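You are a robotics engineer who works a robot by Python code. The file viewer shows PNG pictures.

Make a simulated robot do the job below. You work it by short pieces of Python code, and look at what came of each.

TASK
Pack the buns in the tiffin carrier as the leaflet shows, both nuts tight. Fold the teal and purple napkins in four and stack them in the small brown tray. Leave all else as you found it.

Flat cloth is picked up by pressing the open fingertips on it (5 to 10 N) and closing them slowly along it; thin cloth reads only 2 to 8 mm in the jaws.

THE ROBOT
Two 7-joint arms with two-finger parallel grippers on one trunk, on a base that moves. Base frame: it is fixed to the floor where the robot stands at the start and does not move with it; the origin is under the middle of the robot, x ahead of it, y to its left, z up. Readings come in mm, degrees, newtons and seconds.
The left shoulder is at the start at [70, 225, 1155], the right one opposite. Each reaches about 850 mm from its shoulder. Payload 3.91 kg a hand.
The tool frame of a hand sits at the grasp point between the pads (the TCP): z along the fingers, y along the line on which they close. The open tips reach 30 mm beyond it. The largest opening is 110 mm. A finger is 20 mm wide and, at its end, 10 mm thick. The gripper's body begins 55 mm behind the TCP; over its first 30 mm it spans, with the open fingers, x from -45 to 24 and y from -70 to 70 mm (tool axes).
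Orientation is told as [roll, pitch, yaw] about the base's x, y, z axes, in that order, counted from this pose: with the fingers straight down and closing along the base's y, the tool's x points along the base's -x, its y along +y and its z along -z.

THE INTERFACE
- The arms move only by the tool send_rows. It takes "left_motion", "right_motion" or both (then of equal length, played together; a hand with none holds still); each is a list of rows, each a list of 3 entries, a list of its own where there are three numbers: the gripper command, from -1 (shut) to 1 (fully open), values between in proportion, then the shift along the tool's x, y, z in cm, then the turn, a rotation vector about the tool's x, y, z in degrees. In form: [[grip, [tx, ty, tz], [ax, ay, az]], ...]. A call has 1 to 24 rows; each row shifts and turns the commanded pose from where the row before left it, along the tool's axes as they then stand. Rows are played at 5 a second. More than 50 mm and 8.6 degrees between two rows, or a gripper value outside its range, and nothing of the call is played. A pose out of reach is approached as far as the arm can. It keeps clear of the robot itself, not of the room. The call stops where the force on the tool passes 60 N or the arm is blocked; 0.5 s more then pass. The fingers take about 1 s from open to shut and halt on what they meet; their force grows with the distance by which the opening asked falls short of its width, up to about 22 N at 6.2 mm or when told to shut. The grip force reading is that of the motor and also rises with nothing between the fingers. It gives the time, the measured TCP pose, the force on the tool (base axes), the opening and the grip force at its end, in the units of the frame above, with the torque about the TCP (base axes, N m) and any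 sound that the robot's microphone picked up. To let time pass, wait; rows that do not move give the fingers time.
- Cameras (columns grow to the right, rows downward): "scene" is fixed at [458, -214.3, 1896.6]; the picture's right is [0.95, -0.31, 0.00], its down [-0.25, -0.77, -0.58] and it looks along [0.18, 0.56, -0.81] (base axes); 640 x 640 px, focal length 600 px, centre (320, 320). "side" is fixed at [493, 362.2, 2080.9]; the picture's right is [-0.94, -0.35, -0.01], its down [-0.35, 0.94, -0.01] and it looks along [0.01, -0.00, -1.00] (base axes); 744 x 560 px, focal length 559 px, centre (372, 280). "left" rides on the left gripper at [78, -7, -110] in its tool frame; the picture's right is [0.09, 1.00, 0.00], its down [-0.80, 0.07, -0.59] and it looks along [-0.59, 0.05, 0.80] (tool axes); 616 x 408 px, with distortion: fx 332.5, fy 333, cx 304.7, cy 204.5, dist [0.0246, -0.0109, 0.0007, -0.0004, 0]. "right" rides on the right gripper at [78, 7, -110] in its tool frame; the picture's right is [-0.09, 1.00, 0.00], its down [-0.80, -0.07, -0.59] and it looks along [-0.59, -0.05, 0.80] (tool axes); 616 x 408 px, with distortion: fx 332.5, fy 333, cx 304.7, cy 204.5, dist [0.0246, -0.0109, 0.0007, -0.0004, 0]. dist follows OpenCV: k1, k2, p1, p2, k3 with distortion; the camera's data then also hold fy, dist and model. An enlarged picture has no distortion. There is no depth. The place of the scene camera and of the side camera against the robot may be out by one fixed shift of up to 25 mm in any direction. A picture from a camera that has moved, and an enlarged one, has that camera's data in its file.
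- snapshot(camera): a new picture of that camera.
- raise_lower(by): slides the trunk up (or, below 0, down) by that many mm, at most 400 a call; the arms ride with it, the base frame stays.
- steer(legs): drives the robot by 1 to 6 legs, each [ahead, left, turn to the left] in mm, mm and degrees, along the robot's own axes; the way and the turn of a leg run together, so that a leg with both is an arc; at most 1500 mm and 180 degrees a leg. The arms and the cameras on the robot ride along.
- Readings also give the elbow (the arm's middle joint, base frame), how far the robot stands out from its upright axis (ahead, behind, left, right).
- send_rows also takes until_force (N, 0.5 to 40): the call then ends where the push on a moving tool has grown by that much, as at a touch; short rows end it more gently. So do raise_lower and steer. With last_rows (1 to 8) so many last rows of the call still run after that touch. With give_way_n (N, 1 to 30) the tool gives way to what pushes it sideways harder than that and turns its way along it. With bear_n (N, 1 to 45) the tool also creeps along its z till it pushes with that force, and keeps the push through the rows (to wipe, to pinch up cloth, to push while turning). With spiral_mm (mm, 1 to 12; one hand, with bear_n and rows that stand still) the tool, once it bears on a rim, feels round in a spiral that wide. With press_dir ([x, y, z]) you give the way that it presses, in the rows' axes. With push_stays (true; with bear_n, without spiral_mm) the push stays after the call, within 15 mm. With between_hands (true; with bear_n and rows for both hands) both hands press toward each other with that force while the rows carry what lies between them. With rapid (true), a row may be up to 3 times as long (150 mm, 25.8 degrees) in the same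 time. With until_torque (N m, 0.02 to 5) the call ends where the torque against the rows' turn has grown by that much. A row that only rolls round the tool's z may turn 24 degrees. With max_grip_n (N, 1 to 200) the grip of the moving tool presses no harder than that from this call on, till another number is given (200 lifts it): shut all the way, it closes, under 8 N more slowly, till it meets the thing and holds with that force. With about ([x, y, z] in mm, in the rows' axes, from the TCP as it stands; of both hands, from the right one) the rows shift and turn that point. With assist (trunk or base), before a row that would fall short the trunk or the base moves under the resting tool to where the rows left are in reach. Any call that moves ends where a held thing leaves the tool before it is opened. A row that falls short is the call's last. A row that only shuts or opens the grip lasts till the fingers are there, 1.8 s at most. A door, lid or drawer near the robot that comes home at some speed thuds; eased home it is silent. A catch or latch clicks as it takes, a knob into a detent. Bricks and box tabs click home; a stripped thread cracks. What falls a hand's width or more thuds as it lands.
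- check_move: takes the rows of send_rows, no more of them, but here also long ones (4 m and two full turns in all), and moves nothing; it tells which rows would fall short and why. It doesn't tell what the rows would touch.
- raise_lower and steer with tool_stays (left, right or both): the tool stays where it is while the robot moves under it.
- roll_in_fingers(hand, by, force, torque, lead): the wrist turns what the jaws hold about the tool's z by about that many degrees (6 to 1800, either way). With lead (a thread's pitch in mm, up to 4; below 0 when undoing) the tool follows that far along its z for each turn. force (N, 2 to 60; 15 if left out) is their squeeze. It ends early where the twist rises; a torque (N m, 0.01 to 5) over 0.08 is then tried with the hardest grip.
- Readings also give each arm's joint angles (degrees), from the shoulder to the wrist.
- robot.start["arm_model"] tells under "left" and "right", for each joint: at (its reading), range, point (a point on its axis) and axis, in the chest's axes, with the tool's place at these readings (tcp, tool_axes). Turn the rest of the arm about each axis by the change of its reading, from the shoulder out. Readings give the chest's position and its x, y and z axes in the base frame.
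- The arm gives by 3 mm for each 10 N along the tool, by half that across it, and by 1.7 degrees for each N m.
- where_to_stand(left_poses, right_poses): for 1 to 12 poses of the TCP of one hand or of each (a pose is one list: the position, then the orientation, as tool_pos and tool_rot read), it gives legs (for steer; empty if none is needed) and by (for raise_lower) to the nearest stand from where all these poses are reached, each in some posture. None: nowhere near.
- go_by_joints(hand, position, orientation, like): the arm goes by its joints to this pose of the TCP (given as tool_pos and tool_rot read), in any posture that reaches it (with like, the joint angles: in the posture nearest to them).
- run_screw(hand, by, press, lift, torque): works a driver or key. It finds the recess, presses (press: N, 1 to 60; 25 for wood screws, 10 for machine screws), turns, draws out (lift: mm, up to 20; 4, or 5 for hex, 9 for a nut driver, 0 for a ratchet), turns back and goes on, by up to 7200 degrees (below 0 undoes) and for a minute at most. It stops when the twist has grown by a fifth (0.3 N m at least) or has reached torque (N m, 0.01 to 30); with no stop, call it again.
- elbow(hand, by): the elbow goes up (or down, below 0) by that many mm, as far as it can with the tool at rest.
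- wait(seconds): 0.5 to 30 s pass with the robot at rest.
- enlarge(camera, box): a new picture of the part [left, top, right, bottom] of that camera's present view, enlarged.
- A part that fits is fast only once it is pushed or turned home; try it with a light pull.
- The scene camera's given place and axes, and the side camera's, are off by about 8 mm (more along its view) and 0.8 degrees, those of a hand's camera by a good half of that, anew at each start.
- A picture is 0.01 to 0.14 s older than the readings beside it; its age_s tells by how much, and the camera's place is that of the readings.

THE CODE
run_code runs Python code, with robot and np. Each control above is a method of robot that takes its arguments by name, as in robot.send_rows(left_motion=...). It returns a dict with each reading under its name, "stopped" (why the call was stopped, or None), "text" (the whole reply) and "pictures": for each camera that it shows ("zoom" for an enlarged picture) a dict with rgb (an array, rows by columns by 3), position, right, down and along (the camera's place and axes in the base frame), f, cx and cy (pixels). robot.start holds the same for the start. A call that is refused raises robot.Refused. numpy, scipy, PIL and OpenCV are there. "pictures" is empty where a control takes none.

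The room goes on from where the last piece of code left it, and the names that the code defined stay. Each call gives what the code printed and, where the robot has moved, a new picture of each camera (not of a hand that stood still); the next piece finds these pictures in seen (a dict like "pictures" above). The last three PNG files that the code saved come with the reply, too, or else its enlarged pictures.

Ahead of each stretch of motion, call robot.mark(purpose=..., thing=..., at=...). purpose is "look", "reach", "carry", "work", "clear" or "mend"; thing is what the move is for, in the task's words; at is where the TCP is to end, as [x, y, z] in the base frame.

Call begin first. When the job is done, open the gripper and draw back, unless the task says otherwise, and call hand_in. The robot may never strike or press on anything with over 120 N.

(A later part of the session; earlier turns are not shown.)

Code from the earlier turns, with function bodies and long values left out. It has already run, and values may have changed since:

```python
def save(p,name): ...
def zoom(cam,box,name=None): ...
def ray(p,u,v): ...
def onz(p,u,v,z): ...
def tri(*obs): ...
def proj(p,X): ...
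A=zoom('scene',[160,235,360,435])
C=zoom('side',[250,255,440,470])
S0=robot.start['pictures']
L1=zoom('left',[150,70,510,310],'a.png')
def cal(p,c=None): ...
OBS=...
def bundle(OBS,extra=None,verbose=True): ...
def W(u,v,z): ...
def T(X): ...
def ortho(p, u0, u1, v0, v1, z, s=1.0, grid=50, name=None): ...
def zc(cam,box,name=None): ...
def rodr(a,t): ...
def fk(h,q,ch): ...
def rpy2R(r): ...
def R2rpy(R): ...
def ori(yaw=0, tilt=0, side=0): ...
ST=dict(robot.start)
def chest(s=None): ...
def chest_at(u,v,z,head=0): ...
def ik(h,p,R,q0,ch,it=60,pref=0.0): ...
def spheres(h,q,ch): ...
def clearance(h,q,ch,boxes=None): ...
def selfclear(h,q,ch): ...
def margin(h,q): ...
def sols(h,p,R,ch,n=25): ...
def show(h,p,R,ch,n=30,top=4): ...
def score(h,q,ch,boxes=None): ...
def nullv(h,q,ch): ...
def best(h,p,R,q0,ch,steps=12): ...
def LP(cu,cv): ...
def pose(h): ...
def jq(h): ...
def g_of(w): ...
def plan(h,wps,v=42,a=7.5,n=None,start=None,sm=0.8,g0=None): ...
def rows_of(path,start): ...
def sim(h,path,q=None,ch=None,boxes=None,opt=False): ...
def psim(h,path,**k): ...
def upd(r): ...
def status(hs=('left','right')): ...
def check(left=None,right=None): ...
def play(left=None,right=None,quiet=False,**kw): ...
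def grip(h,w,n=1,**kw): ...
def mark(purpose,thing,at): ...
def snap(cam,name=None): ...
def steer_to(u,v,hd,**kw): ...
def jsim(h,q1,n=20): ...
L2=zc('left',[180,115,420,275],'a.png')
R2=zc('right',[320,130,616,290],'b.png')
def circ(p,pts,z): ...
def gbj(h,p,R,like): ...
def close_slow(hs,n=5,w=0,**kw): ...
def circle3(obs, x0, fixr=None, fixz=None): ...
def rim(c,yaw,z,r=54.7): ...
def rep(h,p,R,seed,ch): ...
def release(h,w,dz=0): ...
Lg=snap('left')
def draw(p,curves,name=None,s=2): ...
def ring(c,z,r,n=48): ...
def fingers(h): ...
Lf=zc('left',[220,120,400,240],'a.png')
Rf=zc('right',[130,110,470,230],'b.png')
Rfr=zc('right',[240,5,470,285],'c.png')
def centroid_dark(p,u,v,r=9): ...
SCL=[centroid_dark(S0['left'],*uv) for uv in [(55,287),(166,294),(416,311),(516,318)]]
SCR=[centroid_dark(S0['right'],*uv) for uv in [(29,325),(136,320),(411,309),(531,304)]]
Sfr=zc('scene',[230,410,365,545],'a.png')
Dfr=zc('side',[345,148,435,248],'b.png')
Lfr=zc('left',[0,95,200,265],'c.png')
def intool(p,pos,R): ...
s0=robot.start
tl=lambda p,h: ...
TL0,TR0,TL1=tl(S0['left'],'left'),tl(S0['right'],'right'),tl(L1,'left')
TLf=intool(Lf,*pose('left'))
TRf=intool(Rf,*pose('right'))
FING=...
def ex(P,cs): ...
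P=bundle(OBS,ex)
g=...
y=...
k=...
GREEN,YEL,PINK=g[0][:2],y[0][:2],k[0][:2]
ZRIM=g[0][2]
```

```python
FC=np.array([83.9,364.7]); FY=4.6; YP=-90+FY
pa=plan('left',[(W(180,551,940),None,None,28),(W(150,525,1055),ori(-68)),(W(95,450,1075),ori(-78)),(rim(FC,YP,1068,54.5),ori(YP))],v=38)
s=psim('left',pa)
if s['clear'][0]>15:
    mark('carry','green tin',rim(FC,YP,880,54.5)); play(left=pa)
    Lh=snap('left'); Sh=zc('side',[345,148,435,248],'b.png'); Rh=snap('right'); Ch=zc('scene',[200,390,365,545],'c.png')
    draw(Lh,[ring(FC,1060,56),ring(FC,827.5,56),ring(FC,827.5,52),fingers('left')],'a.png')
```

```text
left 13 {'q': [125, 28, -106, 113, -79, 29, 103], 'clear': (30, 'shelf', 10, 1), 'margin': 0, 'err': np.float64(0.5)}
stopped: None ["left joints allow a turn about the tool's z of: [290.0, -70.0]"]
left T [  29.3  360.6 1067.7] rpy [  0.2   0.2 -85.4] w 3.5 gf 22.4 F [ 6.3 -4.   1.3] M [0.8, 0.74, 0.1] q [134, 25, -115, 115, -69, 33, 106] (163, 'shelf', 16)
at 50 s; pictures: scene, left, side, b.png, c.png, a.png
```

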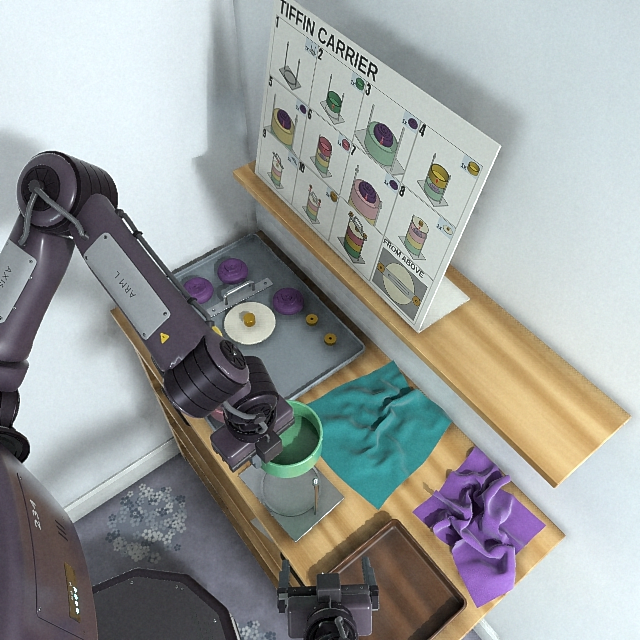

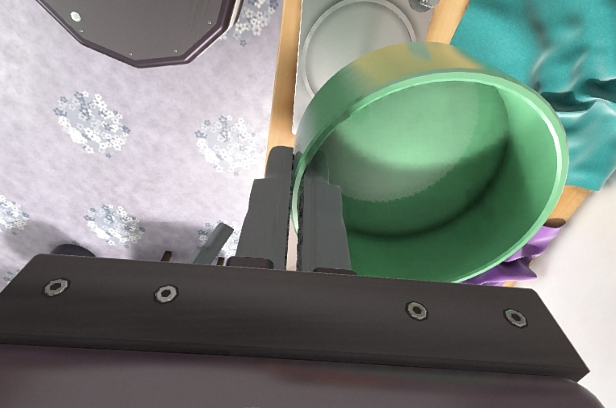

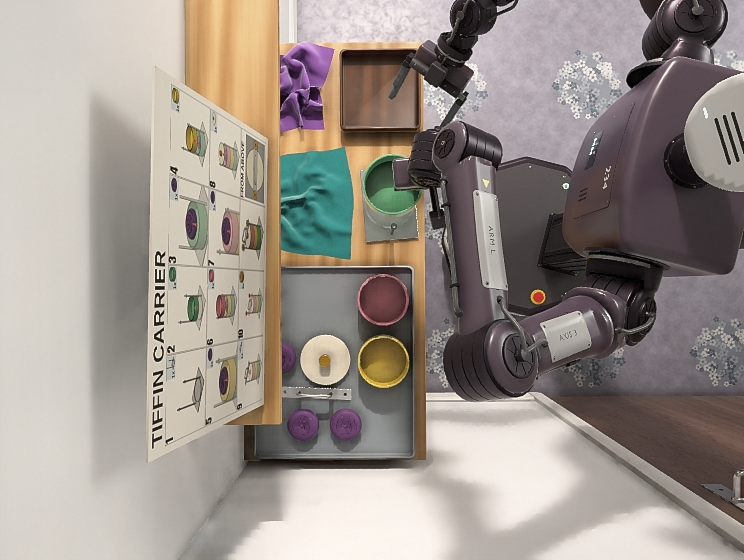

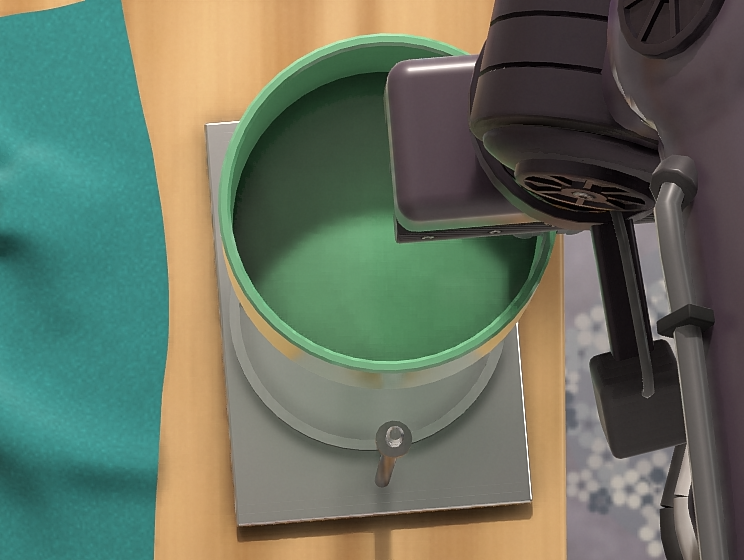

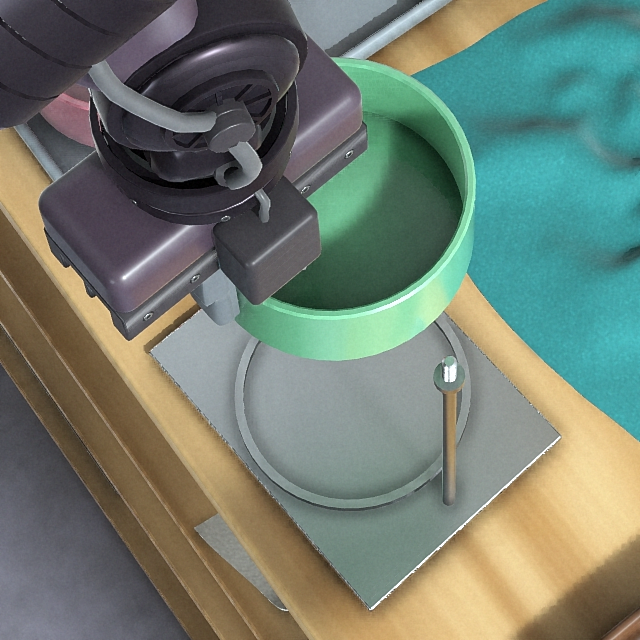

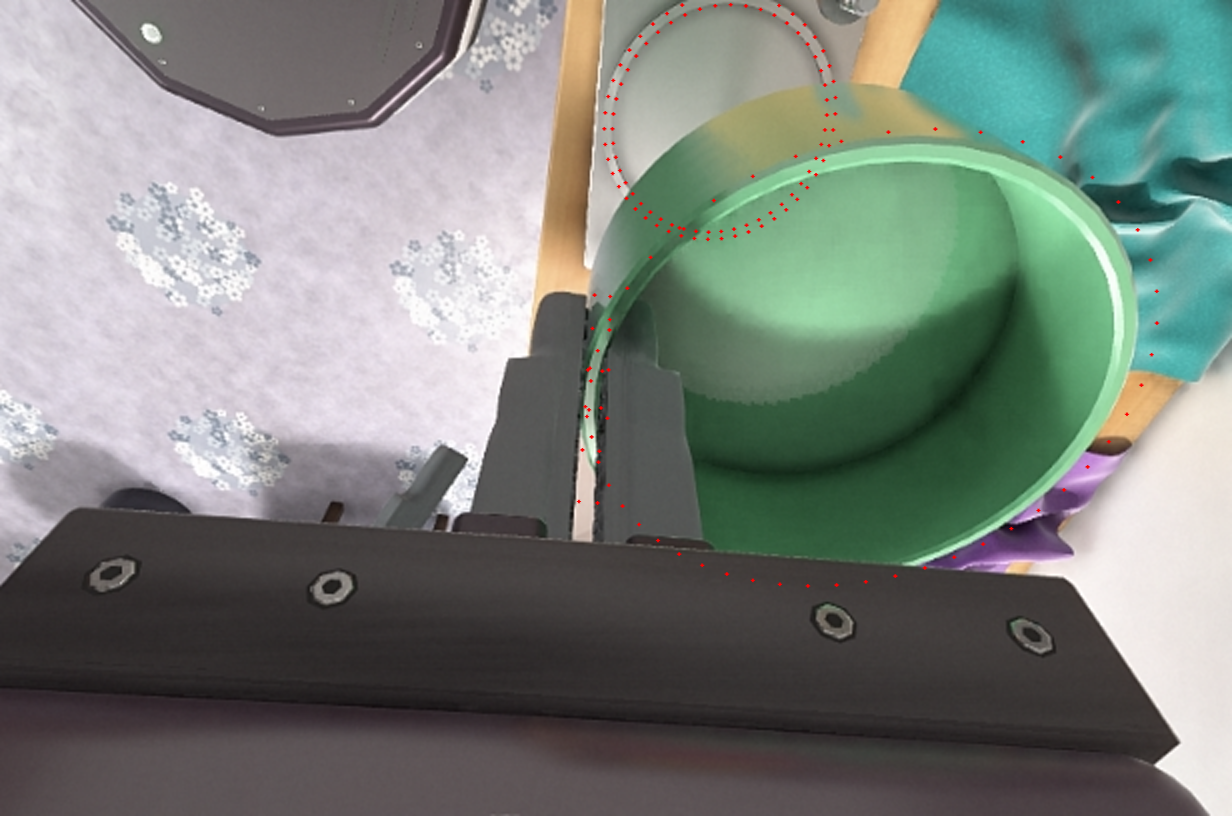

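```python
r1=circle3([(Sh,[(219,200),(388,33),(390,372),(556,235),(268,82),(268,320)]),(Ch,[(476,190),(350,58),(340,321),(430,283)]),(Lh,[(450,68.5),(568.5,160),(470,280),(520,254),(545,102),(350,101)])],[84,365,1059,55]); print(r1)
print(circle3([(Sh,[(219,200),(388,33),(390,372),(556,235),(268,82),(268,320)]),(Ch,[(476,190),(350,58),(340,321),(430,283)])],[84,365,1059,55]))
print(circle3([(Lh,[(450,68.5),(568.5,160),(470,280),(520,254),(545,102),(350,101),(291,205)])],[84,365,1059,55],fixr=55.5))
```

```text
(array([  82. ,  362.5, 1059.8,   55.9]), 1.29)
(array([  82.1,  362.4, 1060.5,   55.8]), 0.65)
(array([  81.2,  363.4, 1060.6,   55.5]), 1.62)
at 50 s; pictures: none, as the robot has not moved
```

```python
p,R=pose('left'); t=T(p); tgt=t[:2]+[1.6,1.9]
play(left=plan('left',[(W(*tgt,1045),ori(YP),None,20),(W(*tgt,910),None,None,32),(W(*tgt,889),None,None,14)],sm=.6))
Sh=zc('side',[345,148,435,248],'b.png'); Rh=zc('right',[285,35,445,140],'a.png'); Ch=zc('scene',[230,410,365,545],'c.png')
```

```text
stopped: None ["left joints allow a turn about the tool's z of: [290.0, -70.0]"]
left T [ 31.2 362.6 888. ] rpy [  0.   -0.3 -85.4] w 3.5 gf 22.0 F [ 5.5 -5.2 -0.9] M [1.01, 0.58, 0.11] q [112, 20, -127, 113, -56, 9, 107] (117, 'table', 16)
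at 52 s; pictures: scene, left, side, b.png, a.png, c.png
```

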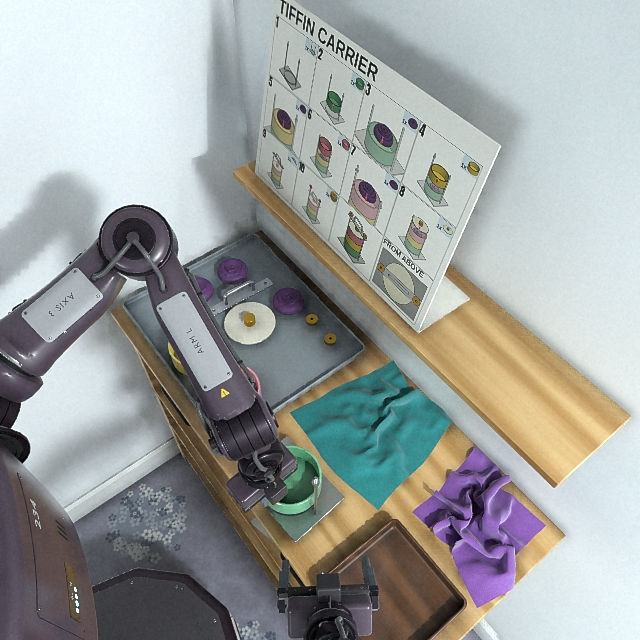

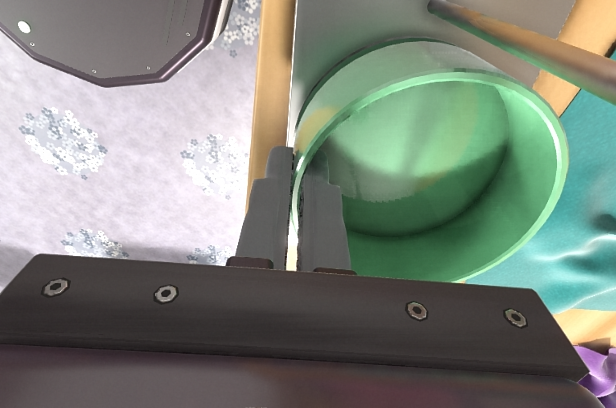

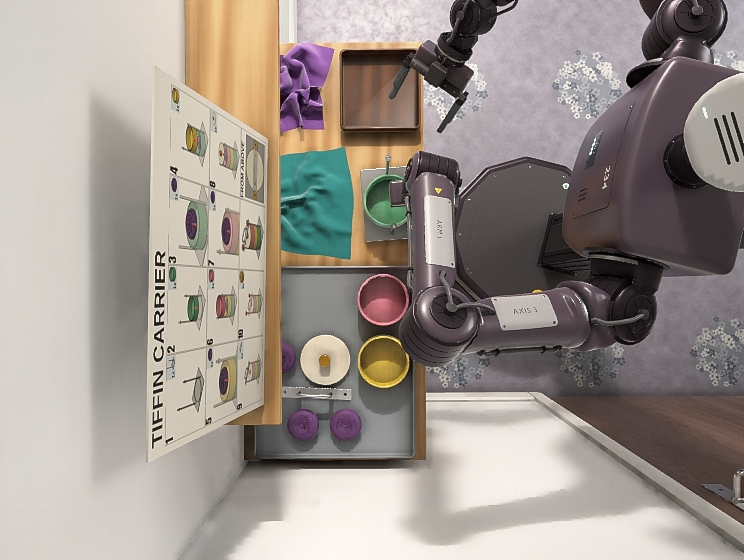

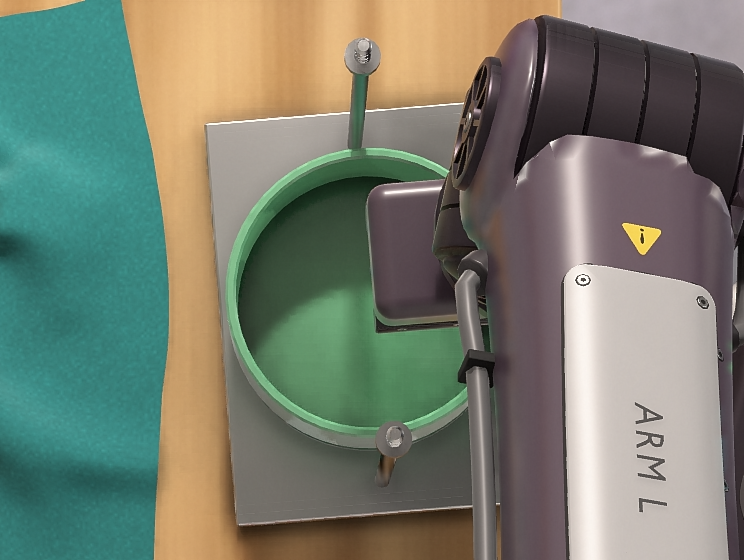

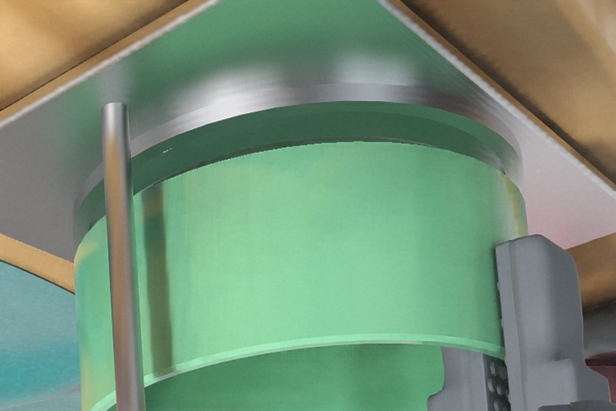

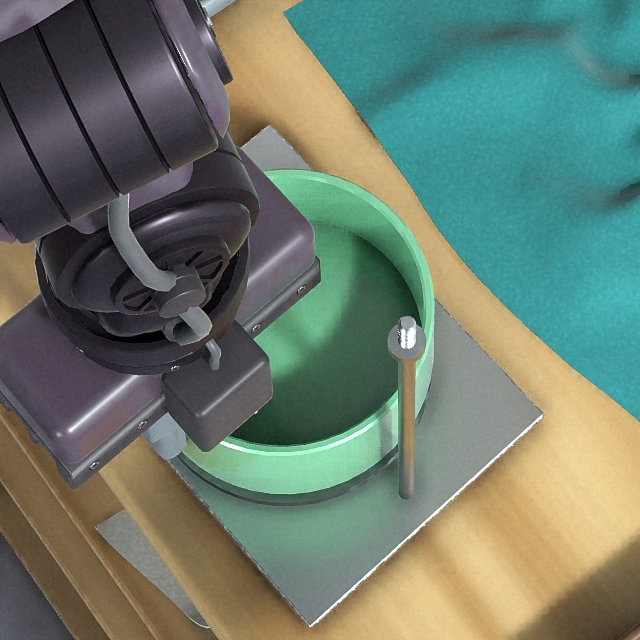

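```python
r1=circle3([(Sh,[(226,293),(371,148),(360,436),(270,192),(268,393)]),(Ch,[(436,310),(290,169),(290,455),(370,424)])],[84,365,880,56]); print(r1)
d=FC-r1[0][:2]; print(d)
p,R=pose('left'); tgt=T(p)[:2]+np.clip(d,-1.5,1.5)*0.8
r=play(left=plan('left',[(W(*tgt,886),ori(YP),None,3),(W(*tgt,874),None,None,2.5)],sm=.2),until_force=7)
Rh=zc('right',[285,35,445,140],'a.png')
```

```text
(array([ 84.3, 364.9, 879.6,  55.6]), 1.38)
[-0.4 -0.2]
stopped: stopped in row 6 (left hand): the force on the tool changed by as much as was asked; the commanded pose now lies on the row's line, as far along as the tool got ["left joints allow a turn about the tool's z of: [290.0, -70.0]", "stopped in row 6 (left hand): the force on the tool changed by as much as was asked; the commanded pose now lies on the row's line, as far along as the tool got"]
left T [ 31.4 362.  880.2] rpy [  0.1   0.2 -85.4] w 3.5 gf 21.9 F [ 1.8 -0.7 -1.5] M [-0.0, 0.37, -0.09] q [112, 19, -128, 112, -55, 8, 107] (109, 'table', 16)
at 54 s; pictures: scene, left, side, a.png
```

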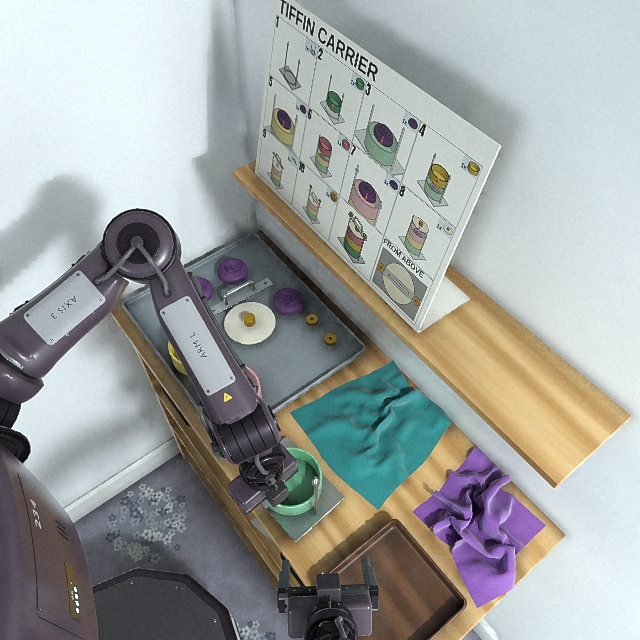

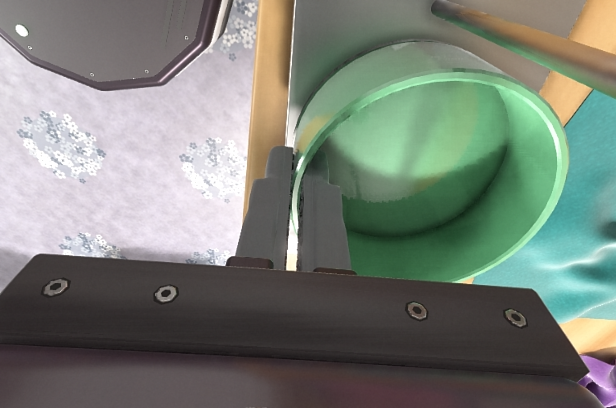

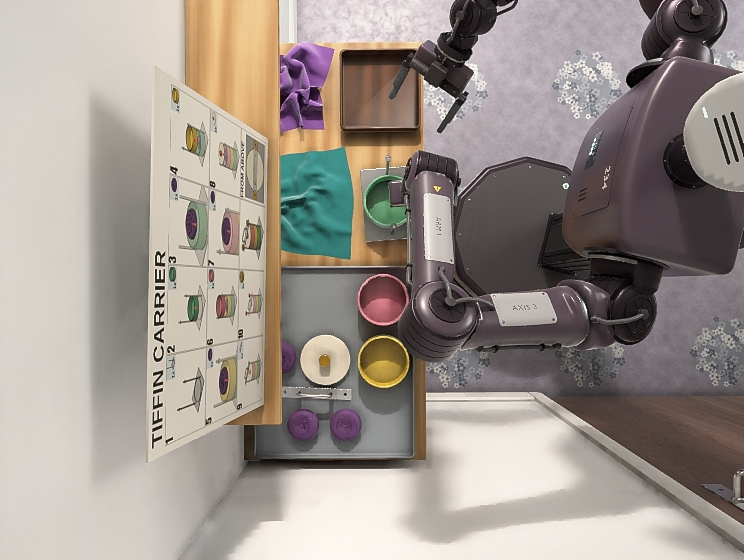

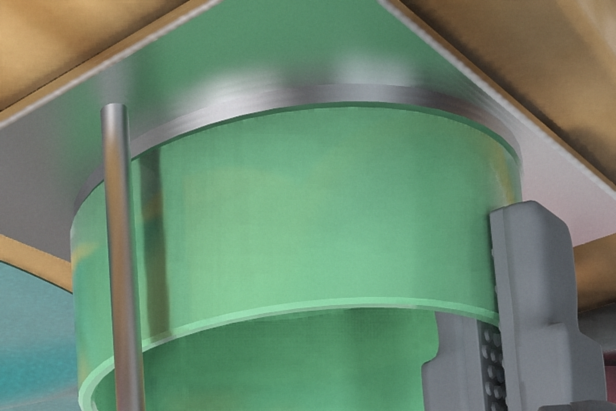

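```python
c=cal(TLf)
for uv in [(402,107),(455,111),(474,125),(497,225),(542,238),(555,275),(566,335),(590,400)]:
    o,d=ray(c,*uv); X=o+d*(10-o[0])/d[0]; print(uv,'thick',round(X[1]-16.7,1),'z',round(X[2],1))
c=cal(TL0)
for uv in [(2*0+376,182*0+190)]: pass
c=cal(intool(Lg,W(179.3,551,918),ori(-60.1)))
for uv in [(378,190),(384,203),(386,219),(403,274)]:
    o,d=ray(c,*uv); X=o+d*(10-o[0])/d[0]; print(uv,'thick',round(X[1]-16.7,1),'z',round(X[2],1))
print('bun1',circle3([(C,[(332,442),(415,442),(374,400),(374,486)]),(A,[(68,180),(172,180),(120,222)]),(L2,[(485,65),(560,135)])],[180,858,835,35]))
print('bun2',circle3([(C,[(221,442),(305,442),(263,400),(263,486)]),(A,[(183,118),(282,115),(232,157)]),(L2,[(493,225),(560,280),(560,163)])],[277,860,835,35]))
print('bun3',circle3([(C,[(245,266)]),(A,[(359,212),(462,212),(410,256)]),(L2,[(247,320),(366,320),(305,268),(305,371)])],[322,707,835,35]))
print('tops',T(tri((cal(A),118,158),(cal(C),374,446),(cal(L2),572,84))[0]),T(tri((cal(A),232,98),(cal(C),261,446),(cal(L2),570,243))[0]),T(tri((cal(A),411,192),(cal(L2),309,342))[0]))
zc('scene',[172,248,312,328],'a.png')
```

```text
(402, 107) thick 0.3 z 29.8
(455, 111) thick 7.4 z 30.0
(474, 125) thick 9.5 z 26.5
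(497, 225) thick 9.2 z 3.0
(542, 238) thick 14.1 z 1.0
(555, 275) thick 14.2 z -6.0
(566, 335) thick 13.5 z -16.3
(590, 400) thick 13.9 z -25.8
(378, 190) thick 12.6 z -0.3
(384, 203) thick 13.4 z -8.5
(386, 219) thick 12.4 z -17.7
(403, 274) thick 12.6 z -41.8
bun1 (array([183.6, 861.7, 831.7,  37.1]), 1.38)
bun2 (array([278.4, 862.9, 828.7,  36.9]), 2.56)
bun3 (array([329.9, 712. , 828.6,  36.4]), 3.55)
tops [182.6 860.7 853.2] [278.6 862.  849.5] [332.2 714.2 848. ]
at 54 s; pictures: a.png
```

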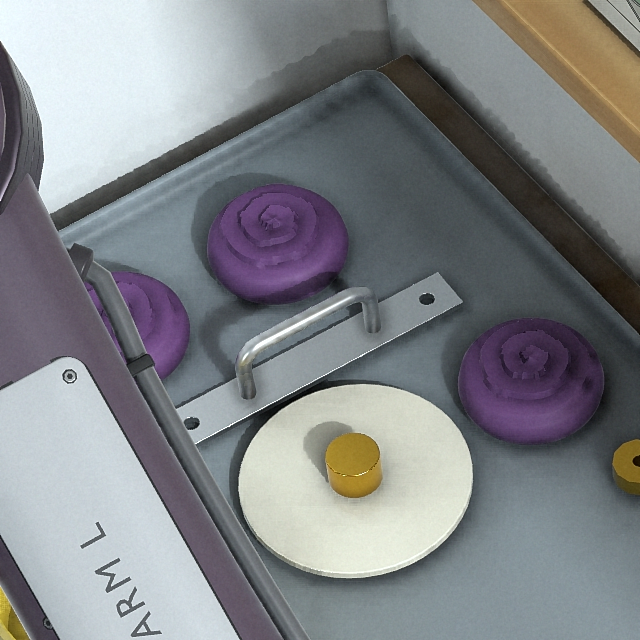

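```python
BUN1=np.array([183.2,861.2]); BUN2=np.array([278.5,862.3]); BUN3=np.array([331.5,713.5]); ZF=823.
pre,kw=release('left',24,-1.2)
pa=pre+plan('left',[(W(31,362,965),),(W(40,480,975),ori(-72),g_of(30)),(W(150,770,955),ori(-42),g_of(92)),(W(*BUN1,905),ori(-35))],**kw)
s=psim('left',pa); check(left=pa)
if s['clear'][0]>15 and s['err']<2:
    mark('reach','first bun',W(*BUN1,857)); play(left=pa)
    Lb=snap('left'); draw(Lb,[ring(BUN1,832,35.7),ring(BUN2,832,35.7),fingers('left')],'a.png'); zc('right',[285,35,445,140],'b.png')
```

```text
left 19 {'q': [122, 71, -147, 68, -69, 19, 65], 'clear': (26, 'lwall', 15, 18), 'margin': 0, 'err': np.float64(0.2)}
every row is in reach
stopped: None ["left joints allow a turn about the tool's z of: [230.0, -110.0]"]
left T [181.3 860.2 902.9] rpy [  0.1   0.2 -34.9] w 91.5 gf 0.0 F [-3.1  4.1  1.2] M [-0.77, -0.18, -0.28] q [114, 75, -132, 68, -75, 12, 62] (29, 'lwall', 15)
at 60 s; pictures: scene, left, side, a.png, b.png
```

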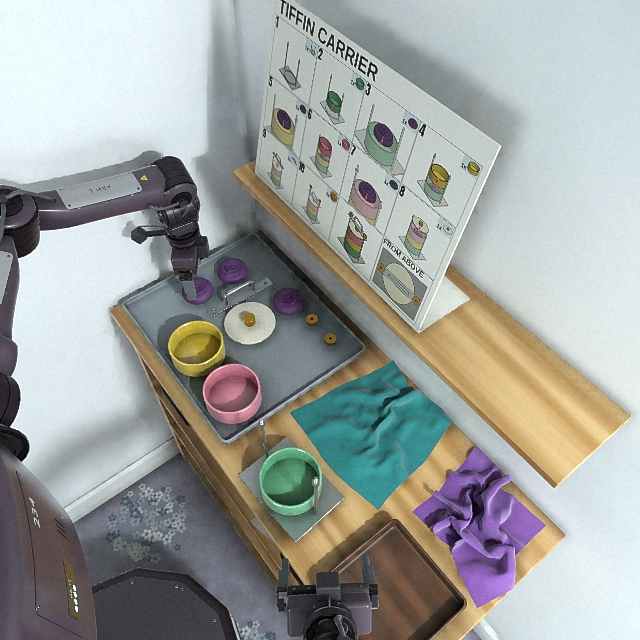

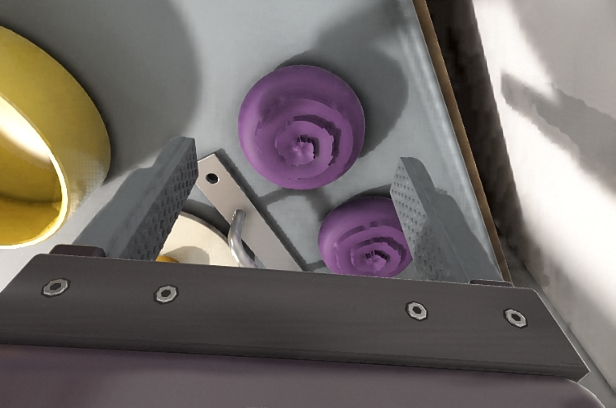

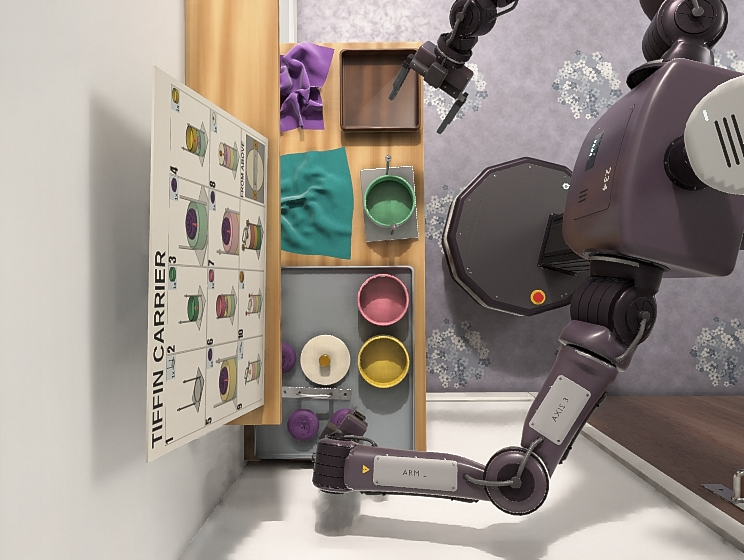

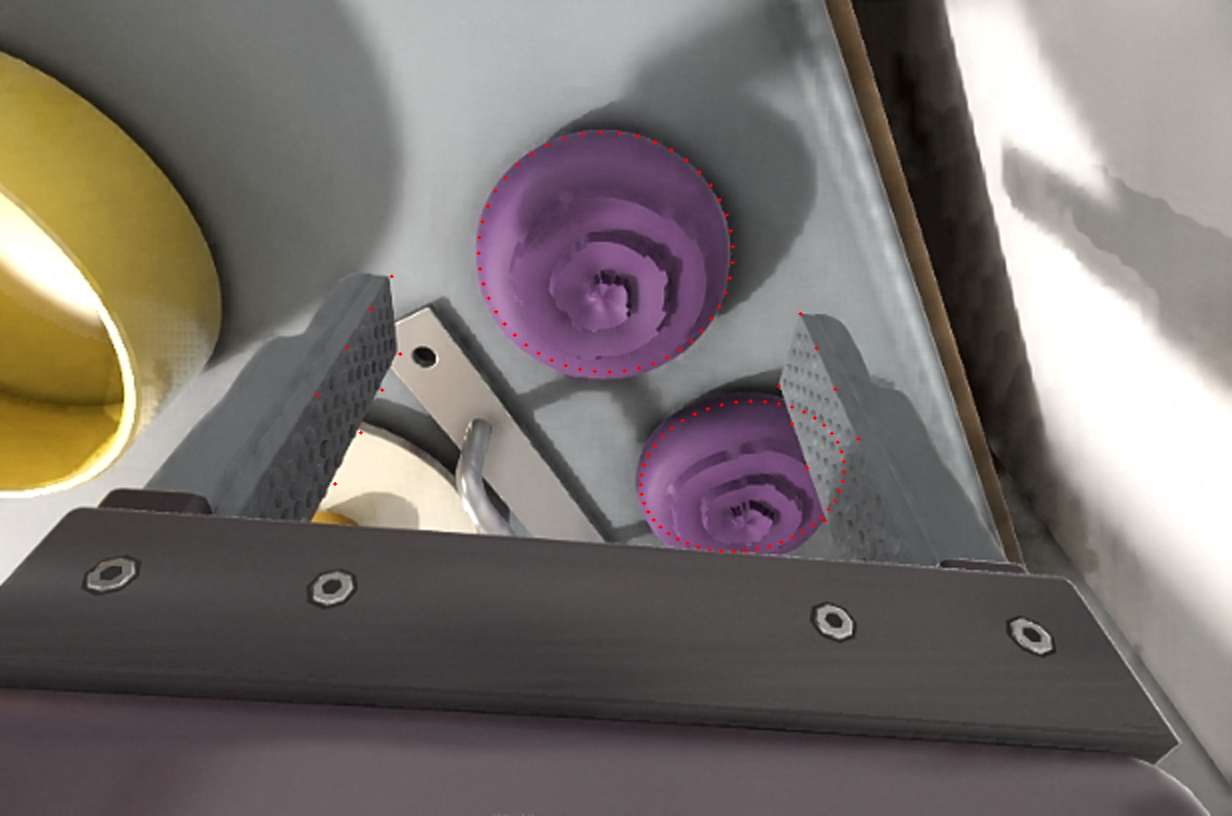

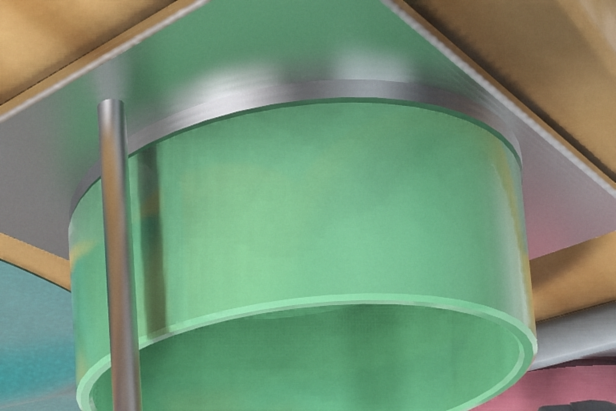

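```python
play(left=plan('left',[(W(*BUN1,885),ori(-35),g_of(86)),(W(*BUN1,857),)],v=18,sm=.5))
grip('left',0,1,max_grip_n=8); status(['left'])
```

```text
stopped: None ["left joints allow a turn about the tool's z of: [240.0, -110.0]"]
left T [183.4 861.7 857.9] rpy [ -0.1  -0.3 -34.9] w 85.6 gf 0.1 F [-1.9  1.9  2.1] M [-0.6, -0.12, -0.18] q [102, 74, -126, 65, -68, 13, 63] (26, 'lwall', 15)
left width 71.0 gf 6.4 None
left T [184.1 862.1 857.5] rpy [ -0.5  -0.1 -34.9] w 71.0 gf 6.4 F [-3.2  2.5  1.9] M [-0.71, -0.22, -0.25] q [102, 73, -126, 64, -68, 14, 62] (25, 'lwall', 15)
at 64 s; pictures: scene, left, side
```

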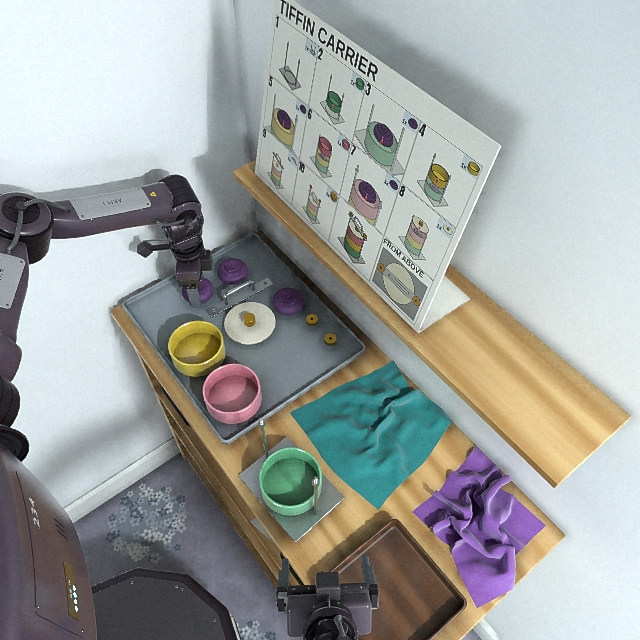

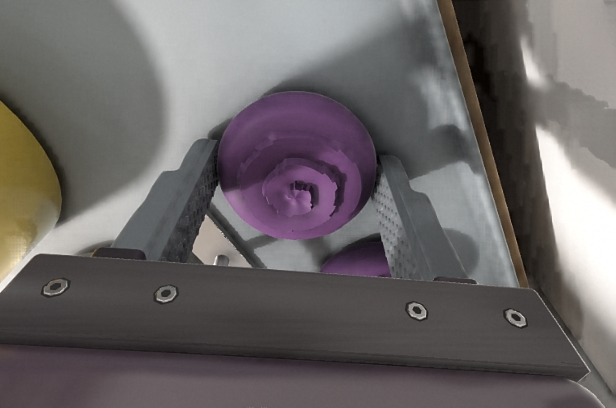

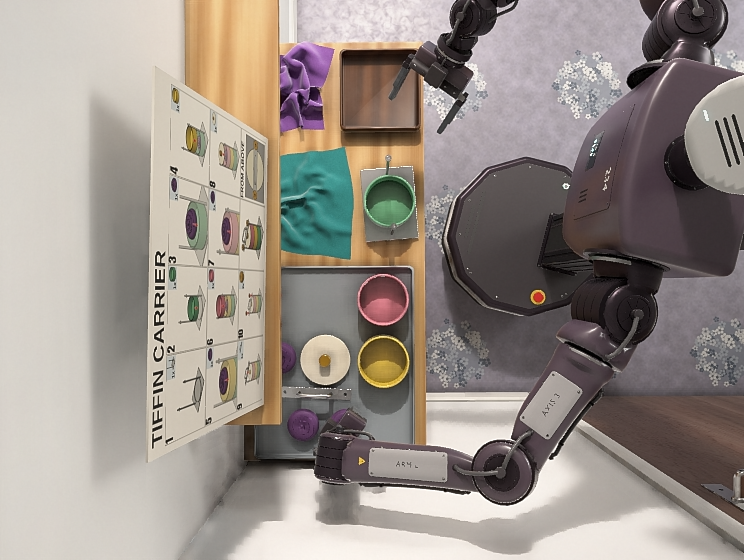

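```python
YB=FY-55
pa=plan('left',[(W(181,857,925),None,None,28),(W(110,560,1055),ori(-45)),(W(FC[0],FC[1]+5,1058),ori(YB)),(W(*FC,1020),None,None,28),(W(*FC,915),None,None,36)])
s=psim('left',pa)
if s['clear'][0]>15 and s['err']<2:
    mark('carry','first bun',W(*FC,876)); play(left=pa)
    Lb=snap('left'); draw(Lb,[ring(FC,871,56),ring(FC,871,52.5),fingers('left')],'a.png'); zc('right',[270,60,470,200],'b.png')
```

```text
left 22 {'q': [112, 22, -124, 103, -61, 14, 132], 'clear': (25, 'lwall', 15, 0), 'margin': 0, 'err': np.float64(0.4)}
stopped: None ["left joints allow a turn about the tool's z of: [310.0, -40.0]"]
left T [ 83.5 364.2 913.5] rpy [  0.4  -0.1 -50.3] w 71.0 gf 6.6 F [-1.5  3.  -1.4] M [-0.64, -0.17, -0.01] q [112, 22, -124, 104, -61, 14, 133] (135, 'shelf', 10)
at 69 s; pictures: scene, left, side, a.png, b.png
```

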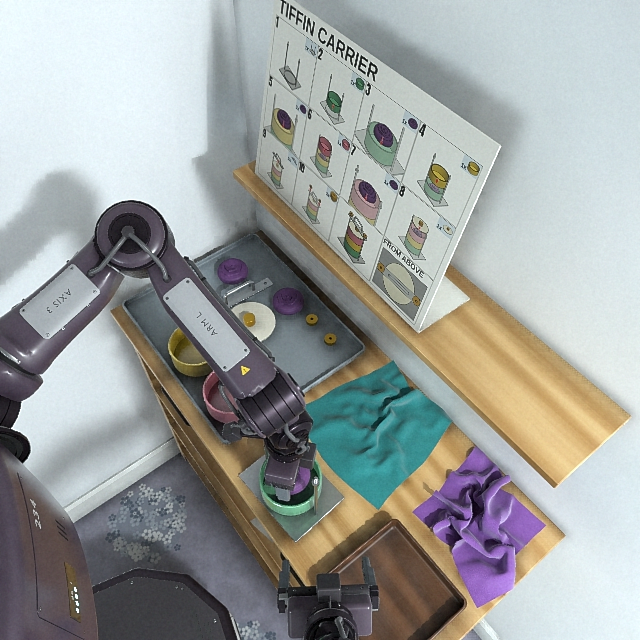

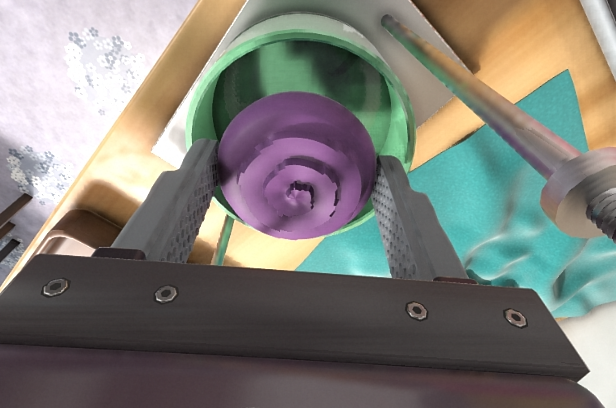

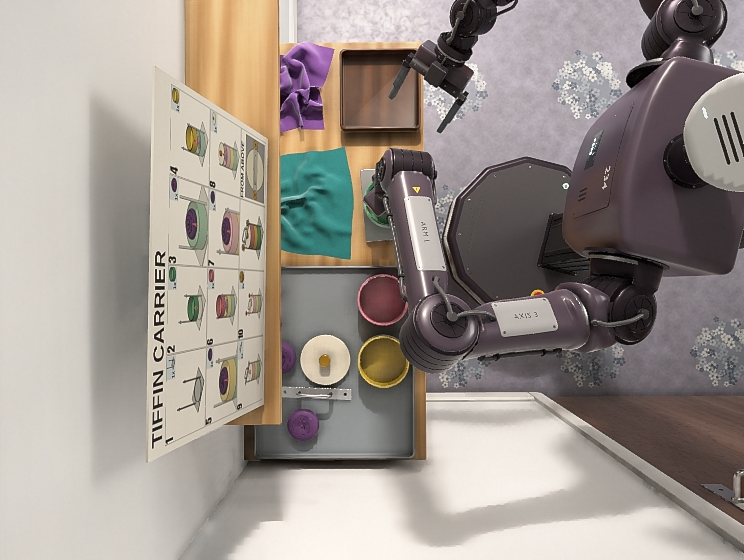

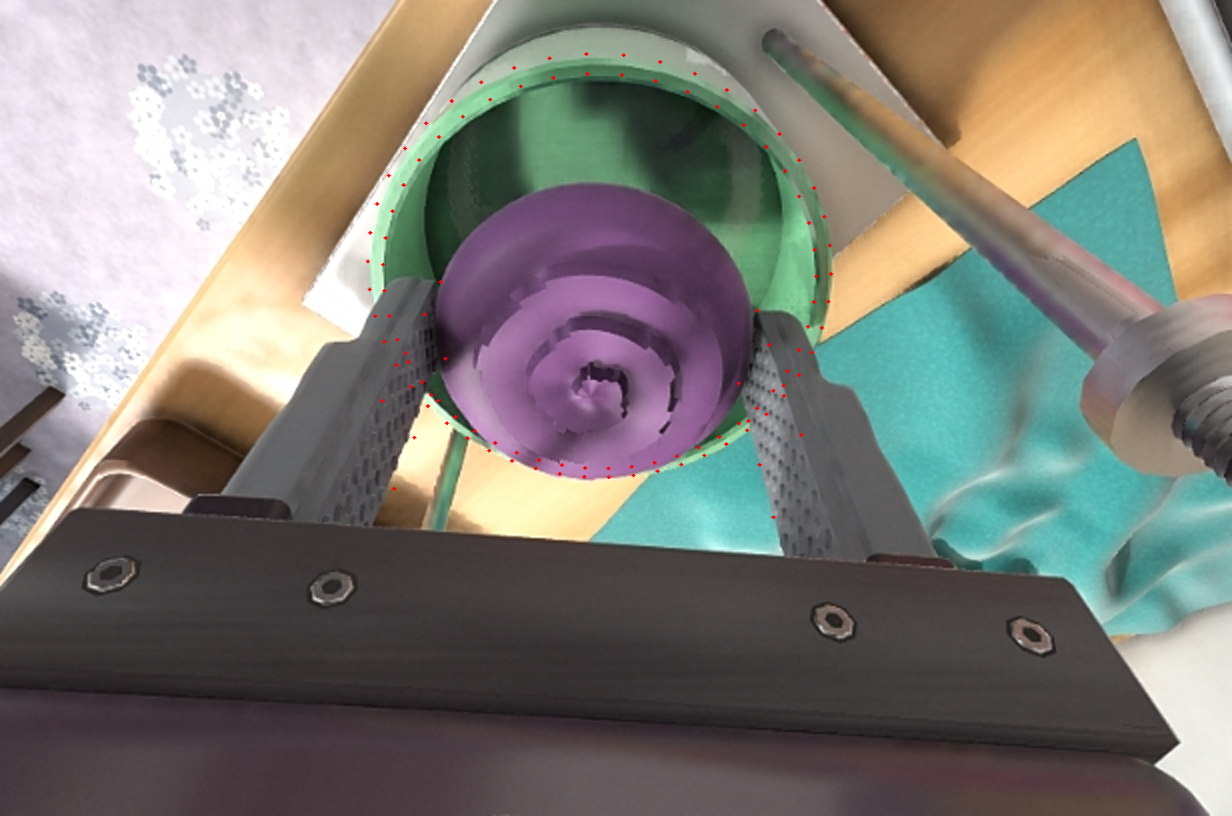

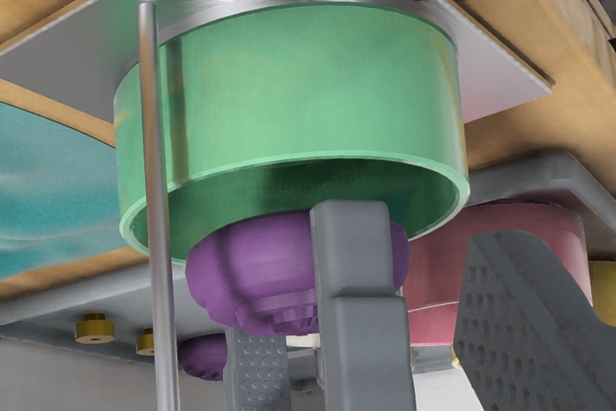

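```python
play(left=plan('left',[(W(FC[0]+.3,FC[1]+.4,875.5),ori(YB))],v=14,sm=.5))
pre,kw=release('left',77.5)
pa=pre+plan('left',[(W(*FC,925),None,None,25),(W(*FC,1035),),(W(80,470,1040),ori(-46),g_of(60)),(W(66,650,965),ori(-40),g_of(34)),(rim(YEL,-40,915,54.3),)],**kw)
s=psim('left',pa); check(left=pa)
if s['clear'][0]>15 and s['err']<2:
    mark('clear','first bun',rim(YEL,-40,915,54.3)); play(left=pa)
    Lb=snap('left'); draw(Lb,[ring(YEL,870.5,56),ring(PINK,870.5,56),fingers('left')],'a.png'); Sh=zc('side',[345,148,435,248],'b.png')
```

```text
stopped: None ["left joints allow a turn about the tool's z of: [310.0, -50.0]"]
left T [ 84.  365.  875.7] rpy [ -0.1   0.  -50.3] w 71.0 gf 6.5 F [ 0.   3.  -0.1] M [-0.64, 0.1, -0.04] q [108, 21, -127, 102, -57, 11, 132] (105, 'table', 17)
left 17 {'q': [137, 83, -147, 118, -79, 0, 96], 'clear': (42, 'lwall', 3, 16), 'margin': 0, 'err': np.float64(0.3)}
every row is in reach
stopped: None ["left joints allow a turn about the tool's z of: [260.0, -70.0]"]
left T [ 65.2 675.6 915.3] rpy [  0.1   0.1 -40.2] w 41.9 gf 0.0 F [-1.9  2.4  1.6] M [-0.53, -0.13, -0.13] q [128, 85, -135, 118, -82, -1, 96] (39, 'lwall', 3)
at 75 s; pictures: scene, left, side, a.png, b.png
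```

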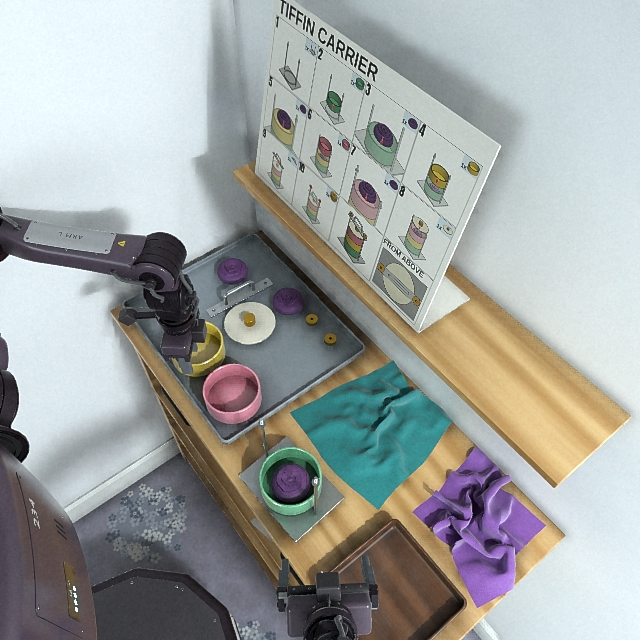

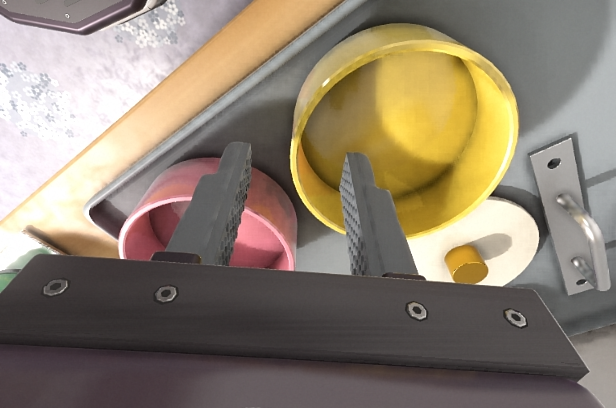

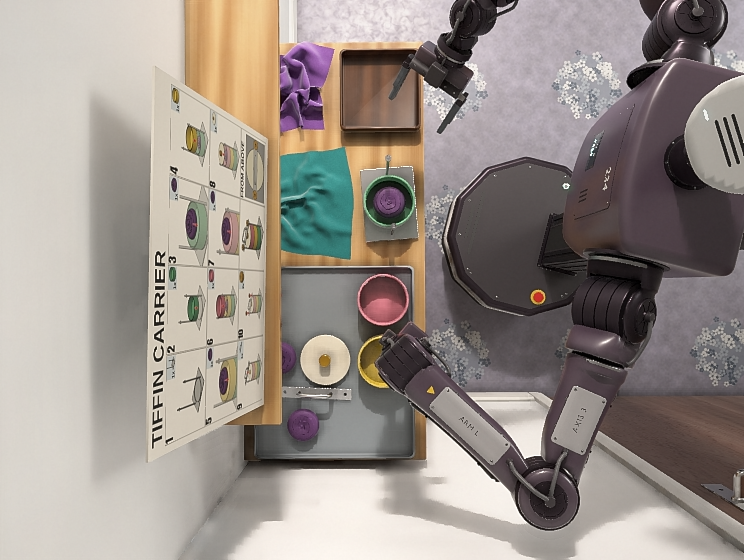

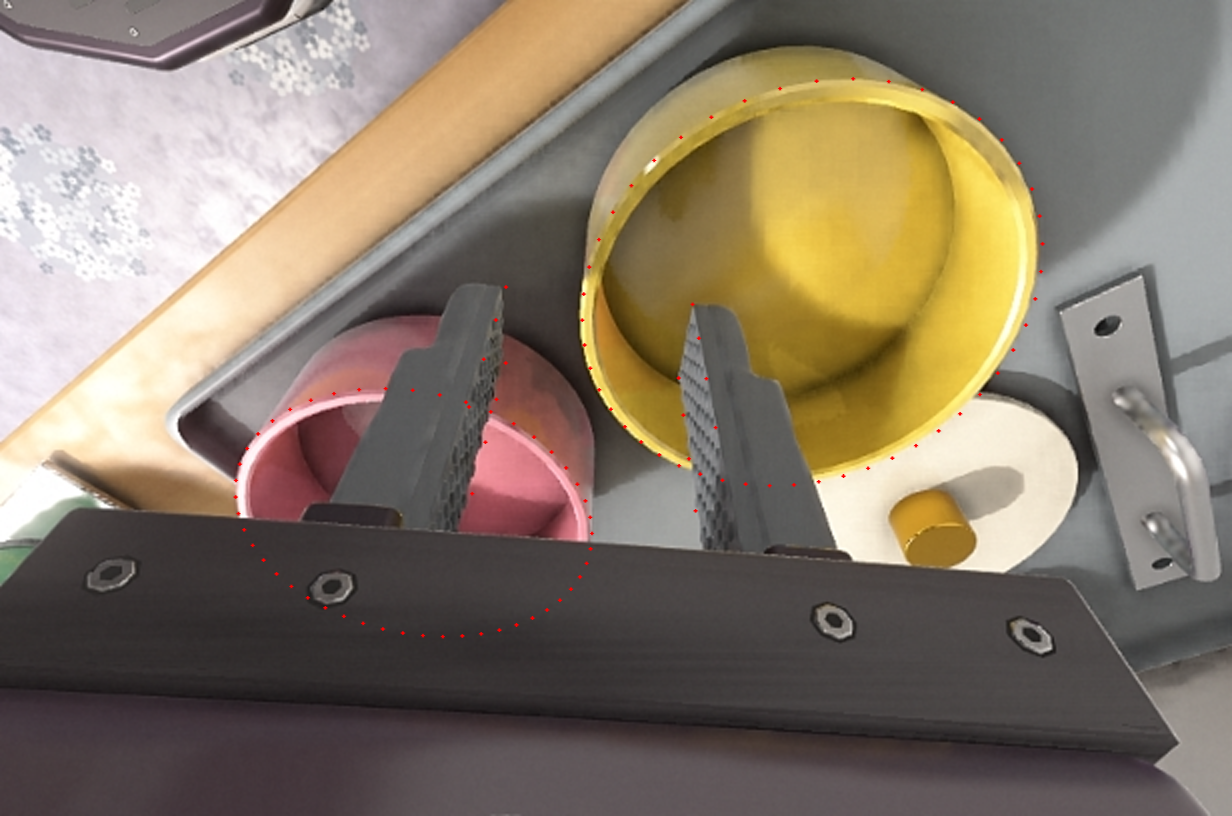

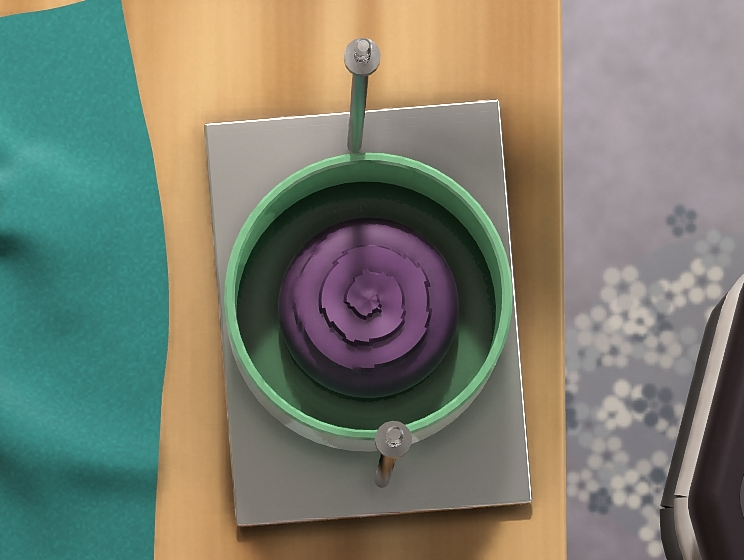

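```python
Sg=Sh; print('green seated',circle3([(Sg,[(226,297),(514,297),(370,152),(360,440),(268,196),(472,196),(268,398),(472,398)])],[84,365,871,56],fixz=871.3))
mark('reach','yellow tin',rim(YEL,-40,879.5,54.3))
play(left=plan('left',[(rim(YEL,-40,903,54.3),ori(-40),g_of(30)),(rim(YEL,-40,879.5,54.3),)],v=16,sm=.5),max_grip_n=200)
close_slow(['left'],3)
pa=plan('left',[(W(64,672,945),None,None,28),(W(50,540,1070),ori(-62)),(W(36,440,1076),ori(-78)),(W(31.2,362.2,1068),ori(YP))],v=38)
s=psim('left',pa)
if s['clear'][0]>15 and 2<ST['left_width']<6:
    mark('carry','yellow tin',W(31.2,362.2,923)); play(left=pa)
    Lh=snap('left'); Sh=zc('side',[345,148,435,248],'b.png'); Ch=zc('scene',[200,390,365,545],'c.png')
```

```text
green seated (array([ 84.3, 365.3, 871.3,  55.9]), 0.4)
stopped: None ["left joints allow a turn about the tool's z of: [270.0, -70.0]"]
left T [ 63.4 672.4 879.1] rpy [ -0.2   0.1 -40.1] w 30.1 gf 0.1 F [-2.3  0.9  1.8] M [-0.34, -0.08, -0.15] q [114, 84, -128, 116, -76, -4, 96] (42, 'lwall', 3)
None
left T [ 63.1 673.  879.5] rpy [ -0.2   0.1 -39.6] w 4.5 gf 21.8 F [-2.9  2.8  2. ] M [-0.35, 0.0, 0.0] q [114, 84, -128, 116, -76, -4, 96] (42, 'lwall', 3)
left 14 {'q': [135, 25, -118, 115, -66, 34, 106], 'clear': (41, 'lwall', 3, 1), 'margin': 0, 'err': np.float64(0.3)}
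stopped: None ["left joints allow a turn about the tool's z of: [290.0, -70.0]"]
left T [  30.2  361.4 1067.3] rpy [  0.3   0.2 -85.7] w 4.5 gf 21.8 F [ 0.   0.  -0.5] M [-0.12, 0.12, 0.02] q [136, 25, -117, 116, -67, 34, 107] (163, 'shelf', 16)
at 83 s; pictures: scene, left, side, b.png, c.png
```

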